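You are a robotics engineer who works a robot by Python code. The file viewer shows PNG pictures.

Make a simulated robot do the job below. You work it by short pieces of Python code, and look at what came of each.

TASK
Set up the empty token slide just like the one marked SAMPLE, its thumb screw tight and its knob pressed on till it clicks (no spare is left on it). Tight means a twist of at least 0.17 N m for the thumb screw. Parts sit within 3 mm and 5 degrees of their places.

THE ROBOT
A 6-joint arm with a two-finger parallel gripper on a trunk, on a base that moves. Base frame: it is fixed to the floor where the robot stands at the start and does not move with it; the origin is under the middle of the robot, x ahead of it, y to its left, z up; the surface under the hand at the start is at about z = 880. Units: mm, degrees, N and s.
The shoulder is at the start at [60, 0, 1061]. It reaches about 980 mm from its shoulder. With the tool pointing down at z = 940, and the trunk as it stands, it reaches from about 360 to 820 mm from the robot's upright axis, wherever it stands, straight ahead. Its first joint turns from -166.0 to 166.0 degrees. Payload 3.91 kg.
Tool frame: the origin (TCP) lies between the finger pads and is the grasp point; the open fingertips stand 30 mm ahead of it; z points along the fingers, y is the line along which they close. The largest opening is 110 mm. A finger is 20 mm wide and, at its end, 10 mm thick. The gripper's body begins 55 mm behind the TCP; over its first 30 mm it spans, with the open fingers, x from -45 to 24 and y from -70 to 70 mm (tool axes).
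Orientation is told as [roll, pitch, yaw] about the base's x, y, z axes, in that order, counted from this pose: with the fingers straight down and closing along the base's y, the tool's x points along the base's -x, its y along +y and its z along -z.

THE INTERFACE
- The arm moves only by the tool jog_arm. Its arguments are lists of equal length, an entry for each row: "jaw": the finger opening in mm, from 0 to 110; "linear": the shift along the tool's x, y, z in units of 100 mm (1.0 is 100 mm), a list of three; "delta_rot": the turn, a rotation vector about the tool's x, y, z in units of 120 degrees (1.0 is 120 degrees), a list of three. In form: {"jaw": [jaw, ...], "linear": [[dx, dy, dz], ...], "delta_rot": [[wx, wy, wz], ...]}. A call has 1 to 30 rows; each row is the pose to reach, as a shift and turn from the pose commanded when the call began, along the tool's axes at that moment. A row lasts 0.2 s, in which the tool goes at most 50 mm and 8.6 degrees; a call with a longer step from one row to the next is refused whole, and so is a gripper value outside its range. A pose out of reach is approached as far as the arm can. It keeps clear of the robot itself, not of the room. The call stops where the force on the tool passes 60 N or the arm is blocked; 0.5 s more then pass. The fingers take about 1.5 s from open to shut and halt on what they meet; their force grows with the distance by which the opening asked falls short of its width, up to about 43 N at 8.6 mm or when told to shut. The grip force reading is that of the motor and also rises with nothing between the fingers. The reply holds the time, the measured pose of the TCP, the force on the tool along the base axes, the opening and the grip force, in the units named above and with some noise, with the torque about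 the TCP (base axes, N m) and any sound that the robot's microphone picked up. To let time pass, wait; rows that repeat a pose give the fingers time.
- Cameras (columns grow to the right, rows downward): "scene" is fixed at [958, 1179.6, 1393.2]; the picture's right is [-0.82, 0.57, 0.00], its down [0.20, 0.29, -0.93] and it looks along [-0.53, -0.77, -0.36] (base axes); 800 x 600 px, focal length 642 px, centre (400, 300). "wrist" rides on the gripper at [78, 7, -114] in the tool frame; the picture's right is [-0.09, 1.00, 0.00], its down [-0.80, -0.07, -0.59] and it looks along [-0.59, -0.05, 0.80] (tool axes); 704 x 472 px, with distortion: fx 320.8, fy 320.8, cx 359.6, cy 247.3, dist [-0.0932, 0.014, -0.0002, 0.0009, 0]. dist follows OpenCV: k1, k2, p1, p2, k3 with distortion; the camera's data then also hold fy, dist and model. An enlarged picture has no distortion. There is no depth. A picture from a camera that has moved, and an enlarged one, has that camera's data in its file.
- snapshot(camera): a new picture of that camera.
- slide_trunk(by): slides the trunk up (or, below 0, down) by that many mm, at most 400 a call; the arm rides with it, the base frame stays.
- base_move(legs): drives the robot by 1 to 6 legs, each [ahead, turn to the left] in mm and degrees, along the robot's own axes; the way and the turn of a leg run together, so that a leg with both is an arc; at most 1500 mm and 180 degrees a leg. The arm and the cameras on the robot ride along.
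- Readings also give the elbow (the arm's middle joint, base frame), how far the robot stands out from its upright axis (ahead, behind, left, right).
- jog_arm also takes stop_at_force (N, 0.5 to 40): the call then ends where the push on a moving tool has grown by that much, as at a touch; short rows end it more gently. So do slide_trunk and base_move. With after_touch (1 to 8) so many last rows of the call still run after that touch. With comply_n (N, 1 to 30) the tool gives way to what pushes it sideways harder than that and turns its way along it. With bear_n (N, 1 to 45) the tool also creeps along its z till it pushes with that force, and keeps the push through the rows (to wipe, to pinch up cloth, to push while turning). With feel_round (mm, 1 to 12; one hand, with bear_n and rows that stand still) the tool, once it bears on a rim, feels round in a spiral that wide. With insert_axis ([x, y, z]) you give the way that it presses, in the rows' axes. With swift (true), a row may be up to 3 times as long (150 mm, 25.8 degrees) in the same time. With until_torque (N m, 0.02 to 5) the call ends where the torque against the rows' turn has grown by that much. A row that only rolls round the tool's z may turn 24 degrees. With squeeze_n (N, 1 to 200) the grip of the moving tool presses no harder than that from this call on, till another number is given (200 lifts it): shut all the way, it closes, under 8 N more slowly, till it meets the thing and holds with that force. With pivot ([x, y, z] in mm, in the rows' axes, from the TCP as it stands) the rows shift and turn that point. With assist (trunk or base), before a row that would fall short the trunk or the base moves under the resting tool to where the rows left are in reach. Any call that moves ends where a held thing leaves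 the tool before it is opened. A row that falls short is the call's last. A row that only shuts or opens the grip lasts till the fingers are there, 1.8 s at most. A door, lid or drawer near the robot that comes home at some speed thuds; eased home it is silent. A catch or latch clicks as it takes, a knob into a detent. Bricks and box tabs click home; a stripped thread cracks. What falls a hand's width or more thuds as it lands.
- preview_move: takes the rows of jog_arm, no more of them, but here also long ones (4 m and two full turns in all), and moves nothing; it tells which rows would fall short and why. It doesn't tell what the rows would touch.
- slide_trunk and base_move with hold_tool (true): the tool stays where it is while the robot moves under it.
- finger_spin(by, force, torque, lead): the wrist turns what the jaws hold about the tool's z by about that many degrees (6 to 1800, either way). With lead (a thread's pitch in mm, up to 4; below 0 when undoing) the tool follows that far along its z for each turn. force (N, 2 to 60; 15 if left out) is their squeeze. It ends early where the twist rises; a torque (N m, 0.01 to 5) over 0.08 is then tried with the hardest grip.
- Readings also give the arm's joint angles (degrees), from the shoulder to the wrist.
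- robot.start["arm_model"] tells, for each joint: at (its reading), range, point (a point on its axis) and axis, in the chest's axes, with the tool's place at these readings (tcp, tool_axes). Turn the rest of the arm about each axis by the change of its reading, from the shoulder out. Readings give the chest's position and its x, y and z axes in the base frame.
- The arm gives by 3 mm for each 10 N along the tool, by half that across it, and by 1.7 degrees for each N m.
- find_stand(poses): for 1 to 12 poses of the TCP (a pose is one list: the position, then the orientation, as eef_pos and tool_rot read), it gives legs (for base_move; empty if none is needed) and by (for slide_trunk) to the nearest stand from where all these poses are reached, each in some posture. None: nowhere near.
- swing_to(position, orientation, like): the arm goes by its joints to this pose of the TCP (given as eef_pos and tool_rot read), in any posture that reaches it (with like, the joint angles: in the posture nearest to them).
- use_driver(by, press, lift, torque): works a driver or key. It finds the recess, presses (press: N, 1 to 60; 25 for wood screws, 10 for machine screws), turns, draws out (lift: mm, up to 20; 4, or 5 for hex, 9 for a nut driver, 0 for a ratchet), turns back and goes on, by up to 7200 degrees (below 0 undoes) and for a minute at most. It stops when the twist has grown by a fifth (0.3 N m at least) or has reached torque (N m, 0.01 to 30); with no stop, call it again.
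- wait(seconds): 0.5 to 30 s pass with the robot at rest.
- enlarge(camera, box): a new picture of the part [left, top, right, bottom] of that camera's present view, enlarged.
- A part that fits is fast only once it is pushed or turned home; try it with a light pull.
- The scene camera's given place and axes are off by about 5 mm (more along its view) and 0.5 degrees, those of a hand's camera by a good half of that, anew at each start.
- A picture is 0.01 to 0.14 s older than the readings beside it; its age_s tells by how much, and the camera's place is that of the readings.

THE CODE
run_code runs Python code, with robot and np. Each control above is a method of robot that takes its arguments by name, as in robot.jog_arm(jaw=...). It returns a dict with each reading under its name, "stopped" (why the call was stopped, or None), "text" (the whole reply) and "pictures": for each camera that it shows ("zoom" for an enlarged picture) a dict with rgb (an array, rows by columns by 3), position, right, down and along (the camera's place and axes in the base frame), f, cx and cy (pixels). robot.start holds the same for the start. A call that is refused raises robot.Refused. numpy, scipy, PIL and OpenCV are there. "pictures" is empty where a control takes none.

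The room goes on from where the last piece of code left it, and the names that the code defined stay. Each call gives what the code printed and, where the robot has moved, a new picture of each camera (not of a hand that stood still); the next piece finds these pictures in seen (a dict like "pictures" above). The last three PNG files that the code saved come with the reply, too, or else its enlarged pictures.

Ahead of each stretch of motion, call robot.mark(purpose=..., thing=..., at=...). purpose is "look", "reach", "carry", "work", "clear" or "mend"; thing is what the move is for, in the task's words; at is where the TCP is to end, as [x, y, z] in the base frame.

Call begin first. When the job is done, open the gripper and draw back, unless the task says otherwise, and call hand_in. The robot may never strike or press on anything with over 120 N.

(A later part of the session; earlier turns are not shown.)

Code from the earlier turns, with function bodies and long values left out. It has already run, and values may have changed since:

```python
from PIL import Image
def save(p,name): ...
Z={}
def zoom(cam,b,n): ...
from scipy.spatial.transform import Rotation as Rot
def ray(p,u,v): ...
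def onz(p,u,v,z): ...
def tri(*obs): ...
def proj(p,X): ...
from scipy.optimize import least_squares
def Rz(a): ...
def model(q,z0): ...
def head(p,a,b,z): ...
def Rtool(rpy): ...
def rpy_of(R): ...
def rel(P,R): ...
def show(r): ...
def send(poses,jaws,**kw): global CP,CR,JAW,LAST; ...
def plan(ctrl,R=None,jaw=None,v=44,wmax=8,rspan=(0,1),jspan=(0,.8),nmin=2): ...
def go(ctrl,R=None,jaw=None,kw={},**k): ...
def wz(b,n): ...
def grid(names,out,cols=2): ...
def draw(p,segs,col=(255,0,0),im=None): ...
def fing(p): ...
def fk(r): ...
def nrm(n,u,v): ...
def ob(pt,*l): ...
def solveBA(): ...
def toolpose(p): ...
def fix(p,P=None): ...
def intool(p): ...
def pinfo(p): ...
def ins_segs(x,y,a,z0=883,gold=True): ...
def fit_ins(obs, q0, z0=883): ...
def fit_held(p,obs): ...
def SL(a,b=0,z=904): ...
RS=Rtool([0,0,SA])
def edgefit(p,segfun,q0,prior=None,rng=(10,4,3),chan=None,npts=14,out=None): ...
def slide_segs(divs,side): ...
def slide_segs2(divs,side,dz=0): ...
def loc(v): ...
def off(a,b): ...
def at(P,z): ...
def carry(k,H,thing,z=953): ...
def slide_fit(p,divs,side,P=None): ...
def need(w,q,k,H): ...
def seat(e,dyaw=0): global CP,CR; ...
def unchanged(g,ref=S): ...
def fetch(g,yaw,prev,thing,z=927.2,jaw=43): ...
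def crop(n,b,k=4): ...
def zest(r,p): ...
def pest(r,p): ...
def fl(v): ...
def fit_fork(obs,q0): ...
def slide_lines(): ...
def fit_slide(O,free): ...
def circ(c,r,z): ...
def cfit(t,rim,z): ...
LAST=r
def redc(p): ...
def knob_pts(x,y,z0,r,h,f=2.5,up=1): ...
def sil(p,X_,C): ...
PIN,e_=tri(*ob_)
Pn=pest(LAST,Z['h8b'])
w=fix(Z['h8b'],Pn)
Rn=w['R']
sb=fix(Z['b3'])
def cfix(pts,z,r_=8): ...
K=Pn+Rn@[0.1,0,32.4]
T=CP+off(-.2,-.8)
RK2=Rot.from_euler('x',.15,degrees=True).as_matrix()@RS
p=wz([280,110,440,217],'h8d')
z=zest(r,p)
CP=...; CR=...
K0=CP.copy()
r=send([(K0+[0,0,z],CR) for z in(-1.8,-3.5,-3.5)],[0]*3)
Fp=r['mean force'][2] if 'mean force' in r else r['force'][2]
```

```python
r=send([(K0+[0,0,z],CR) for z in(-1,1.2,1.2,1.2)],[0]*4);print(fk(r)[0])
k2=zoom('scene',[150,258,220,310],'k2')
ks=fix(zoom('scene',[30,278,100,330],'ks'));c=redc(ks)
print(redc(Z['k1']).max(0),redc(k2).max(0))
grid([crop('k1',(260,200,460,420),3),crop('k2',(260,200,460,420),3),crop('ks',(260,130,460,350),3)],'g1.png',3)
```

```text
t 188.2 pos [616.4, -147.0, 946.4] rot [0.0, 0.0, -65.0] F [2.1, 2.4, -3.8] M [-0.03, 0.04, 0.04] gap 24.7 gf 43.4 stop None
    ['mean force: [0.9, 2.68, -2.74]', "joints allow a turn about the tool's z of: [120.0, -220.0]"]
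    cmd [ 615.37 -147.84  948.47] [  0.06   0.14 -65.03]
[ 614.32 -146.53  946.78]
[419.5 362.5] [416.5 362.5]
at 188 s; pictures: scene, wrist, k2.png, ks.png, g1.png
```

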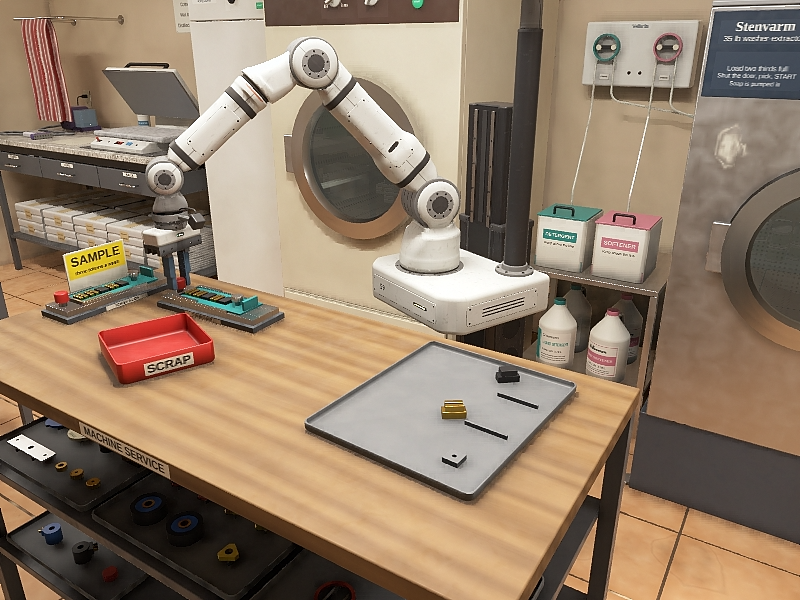

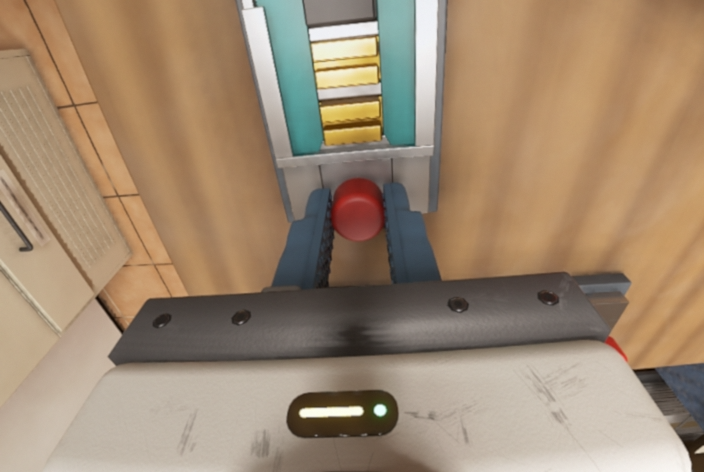

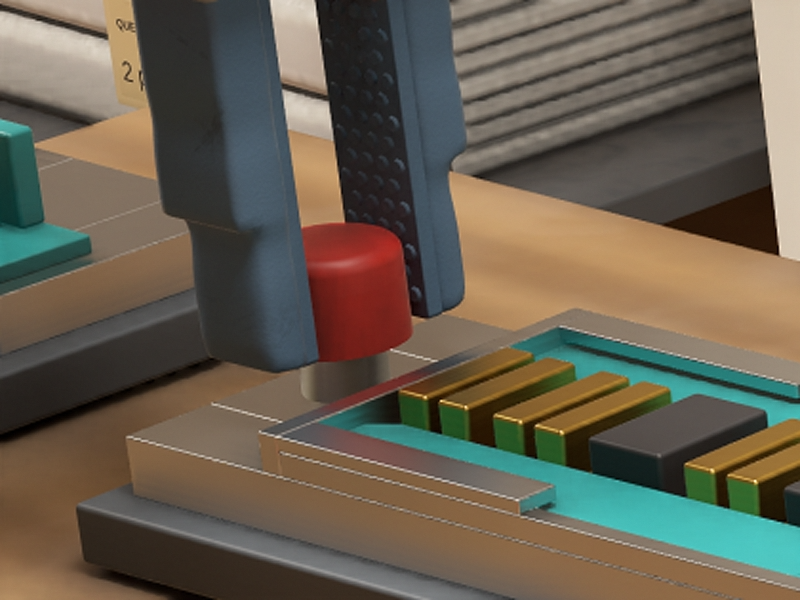

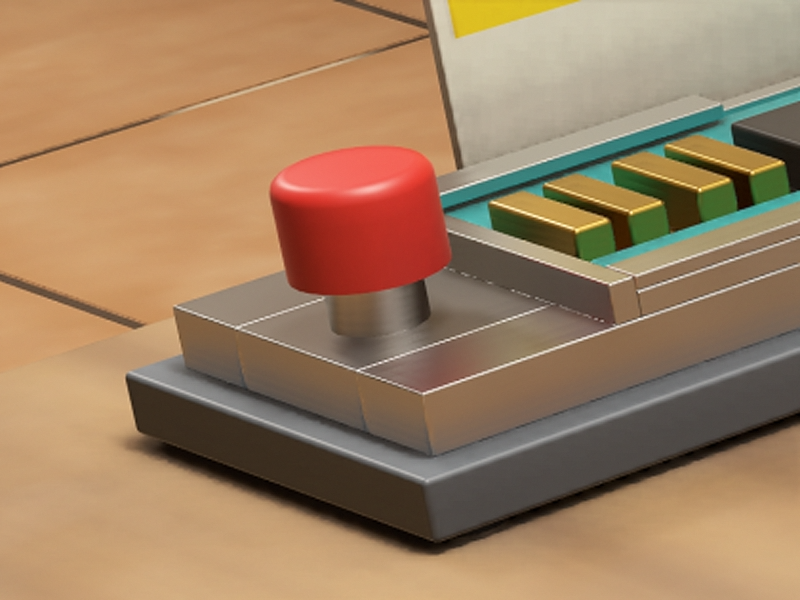

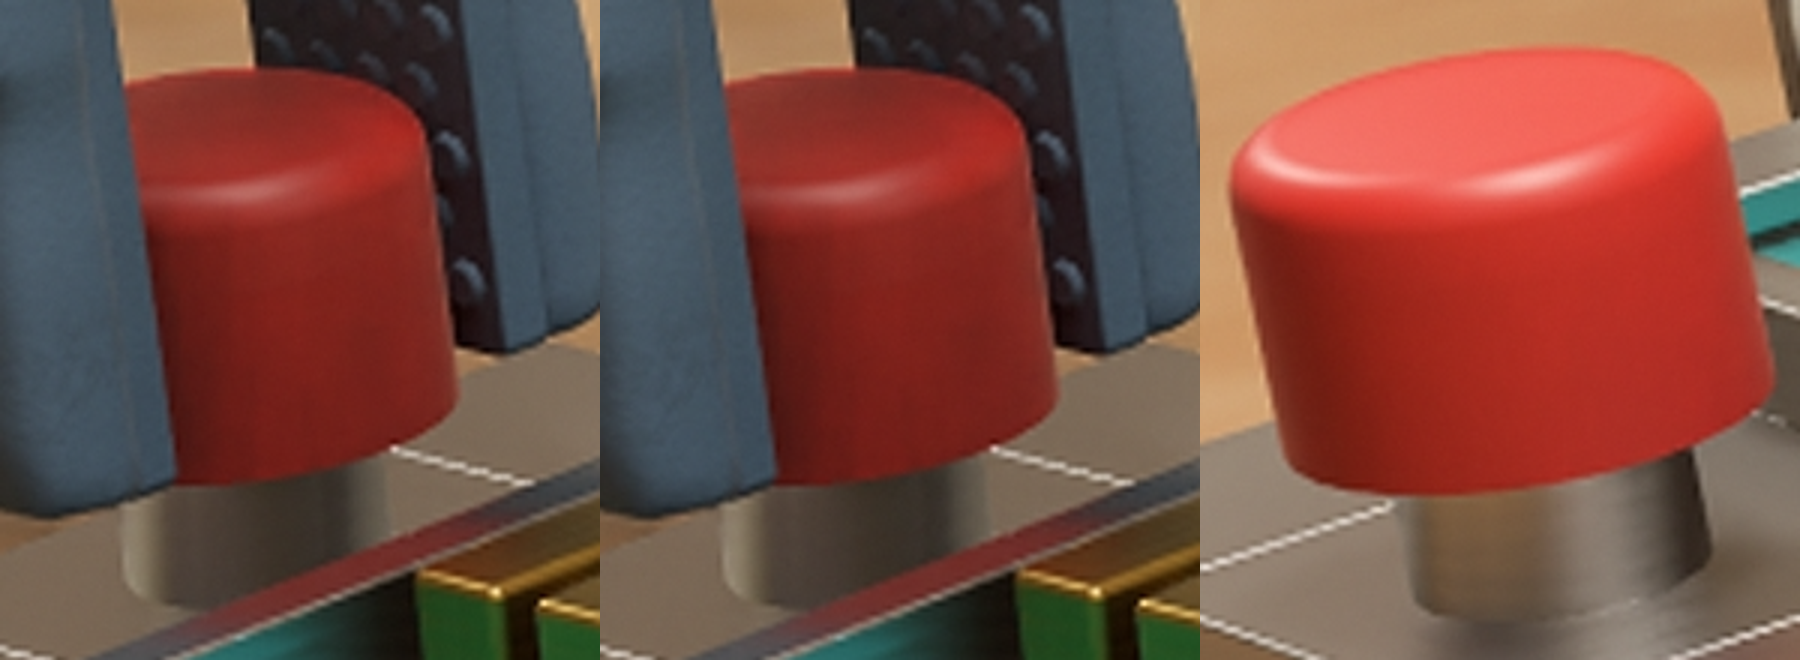

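```python
T=at(CP+off(-60,-20),1080)
robot.mark(purpose='clear',thing='red knob',at=list(T))
r=send([(CP,CR)],[40])
r=go([at(CP,1020),T],RS,jaw=80,jspan=(.2,1))
wz([250,0,560,230],'end1')
zoom('scene',[30,225,300,350],'end2')
zoom('scene',[155,265,285,345],'end3');
```

```text
t 189.4 pos [616.7, -147.1, 946.2] rot [0.0, 0.0, -65.0] F [-0.7, -0.3, -0.8] M [0.01, 0.0, 0.02] gap 40.5 gf 0.1 stop None
    ['mean force: [-0.32, -0.04, -0.4]', "joints allow a turn about the tool's z of: [120.0, -220.0]"]
    cmd [ 615.37 -147.84  948.47] [  0.06   0.14 -65.03]
t 191.0 pos [572.6, -101.1, 1082.1] rot [0.2, -0.1, -65.2] F [0.0, -0.7, 0.5] M [0.01, -0.01, 0.01] gap 80.2 gf 0.0 stop None
    ["joints allow a turn about the tool's z of: [110.0, -220.0]"]
    cmd [ 571.97 -101.84 1080.  ] [  0.     0.   -65.03]
at 191 s; pictures: scene, wrist, end1.png, end2.png, end3.png
```

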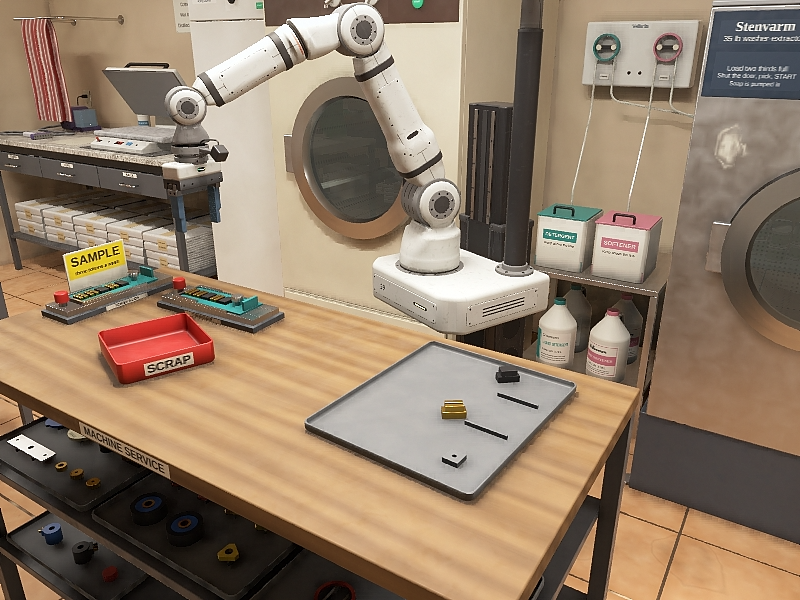

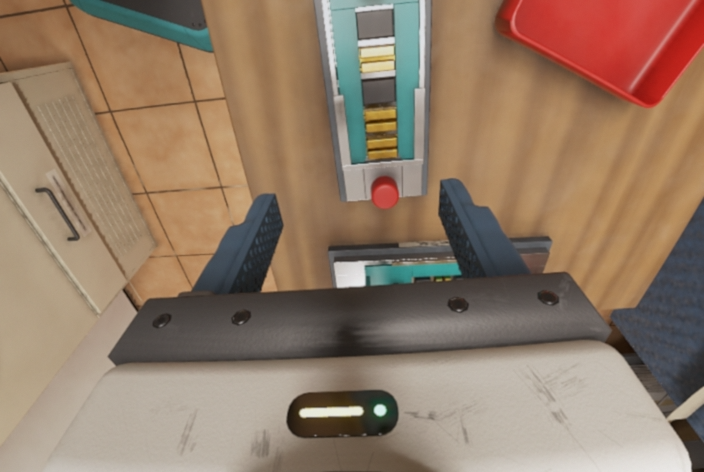

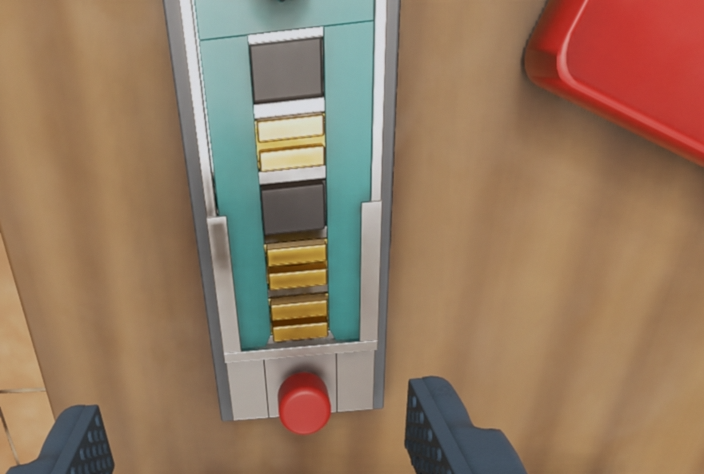

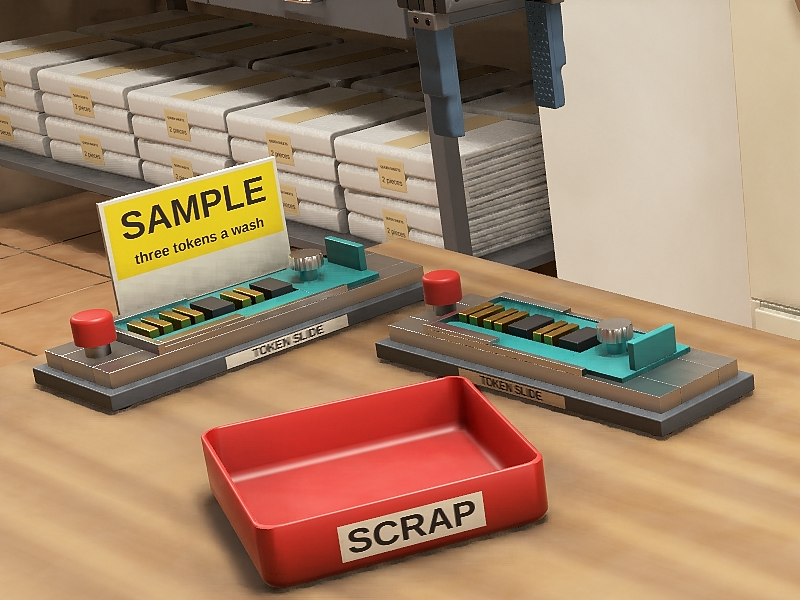

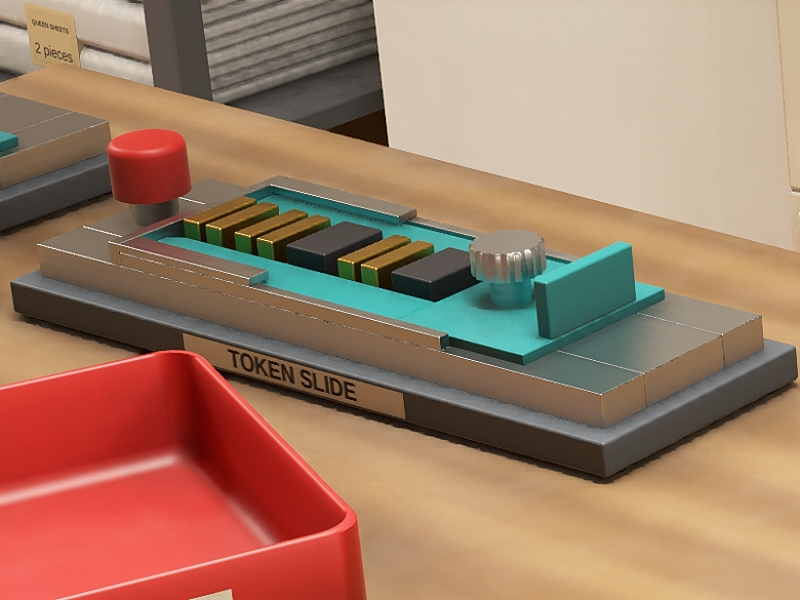

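Request:
hand_in()

```text
Handed in.
```

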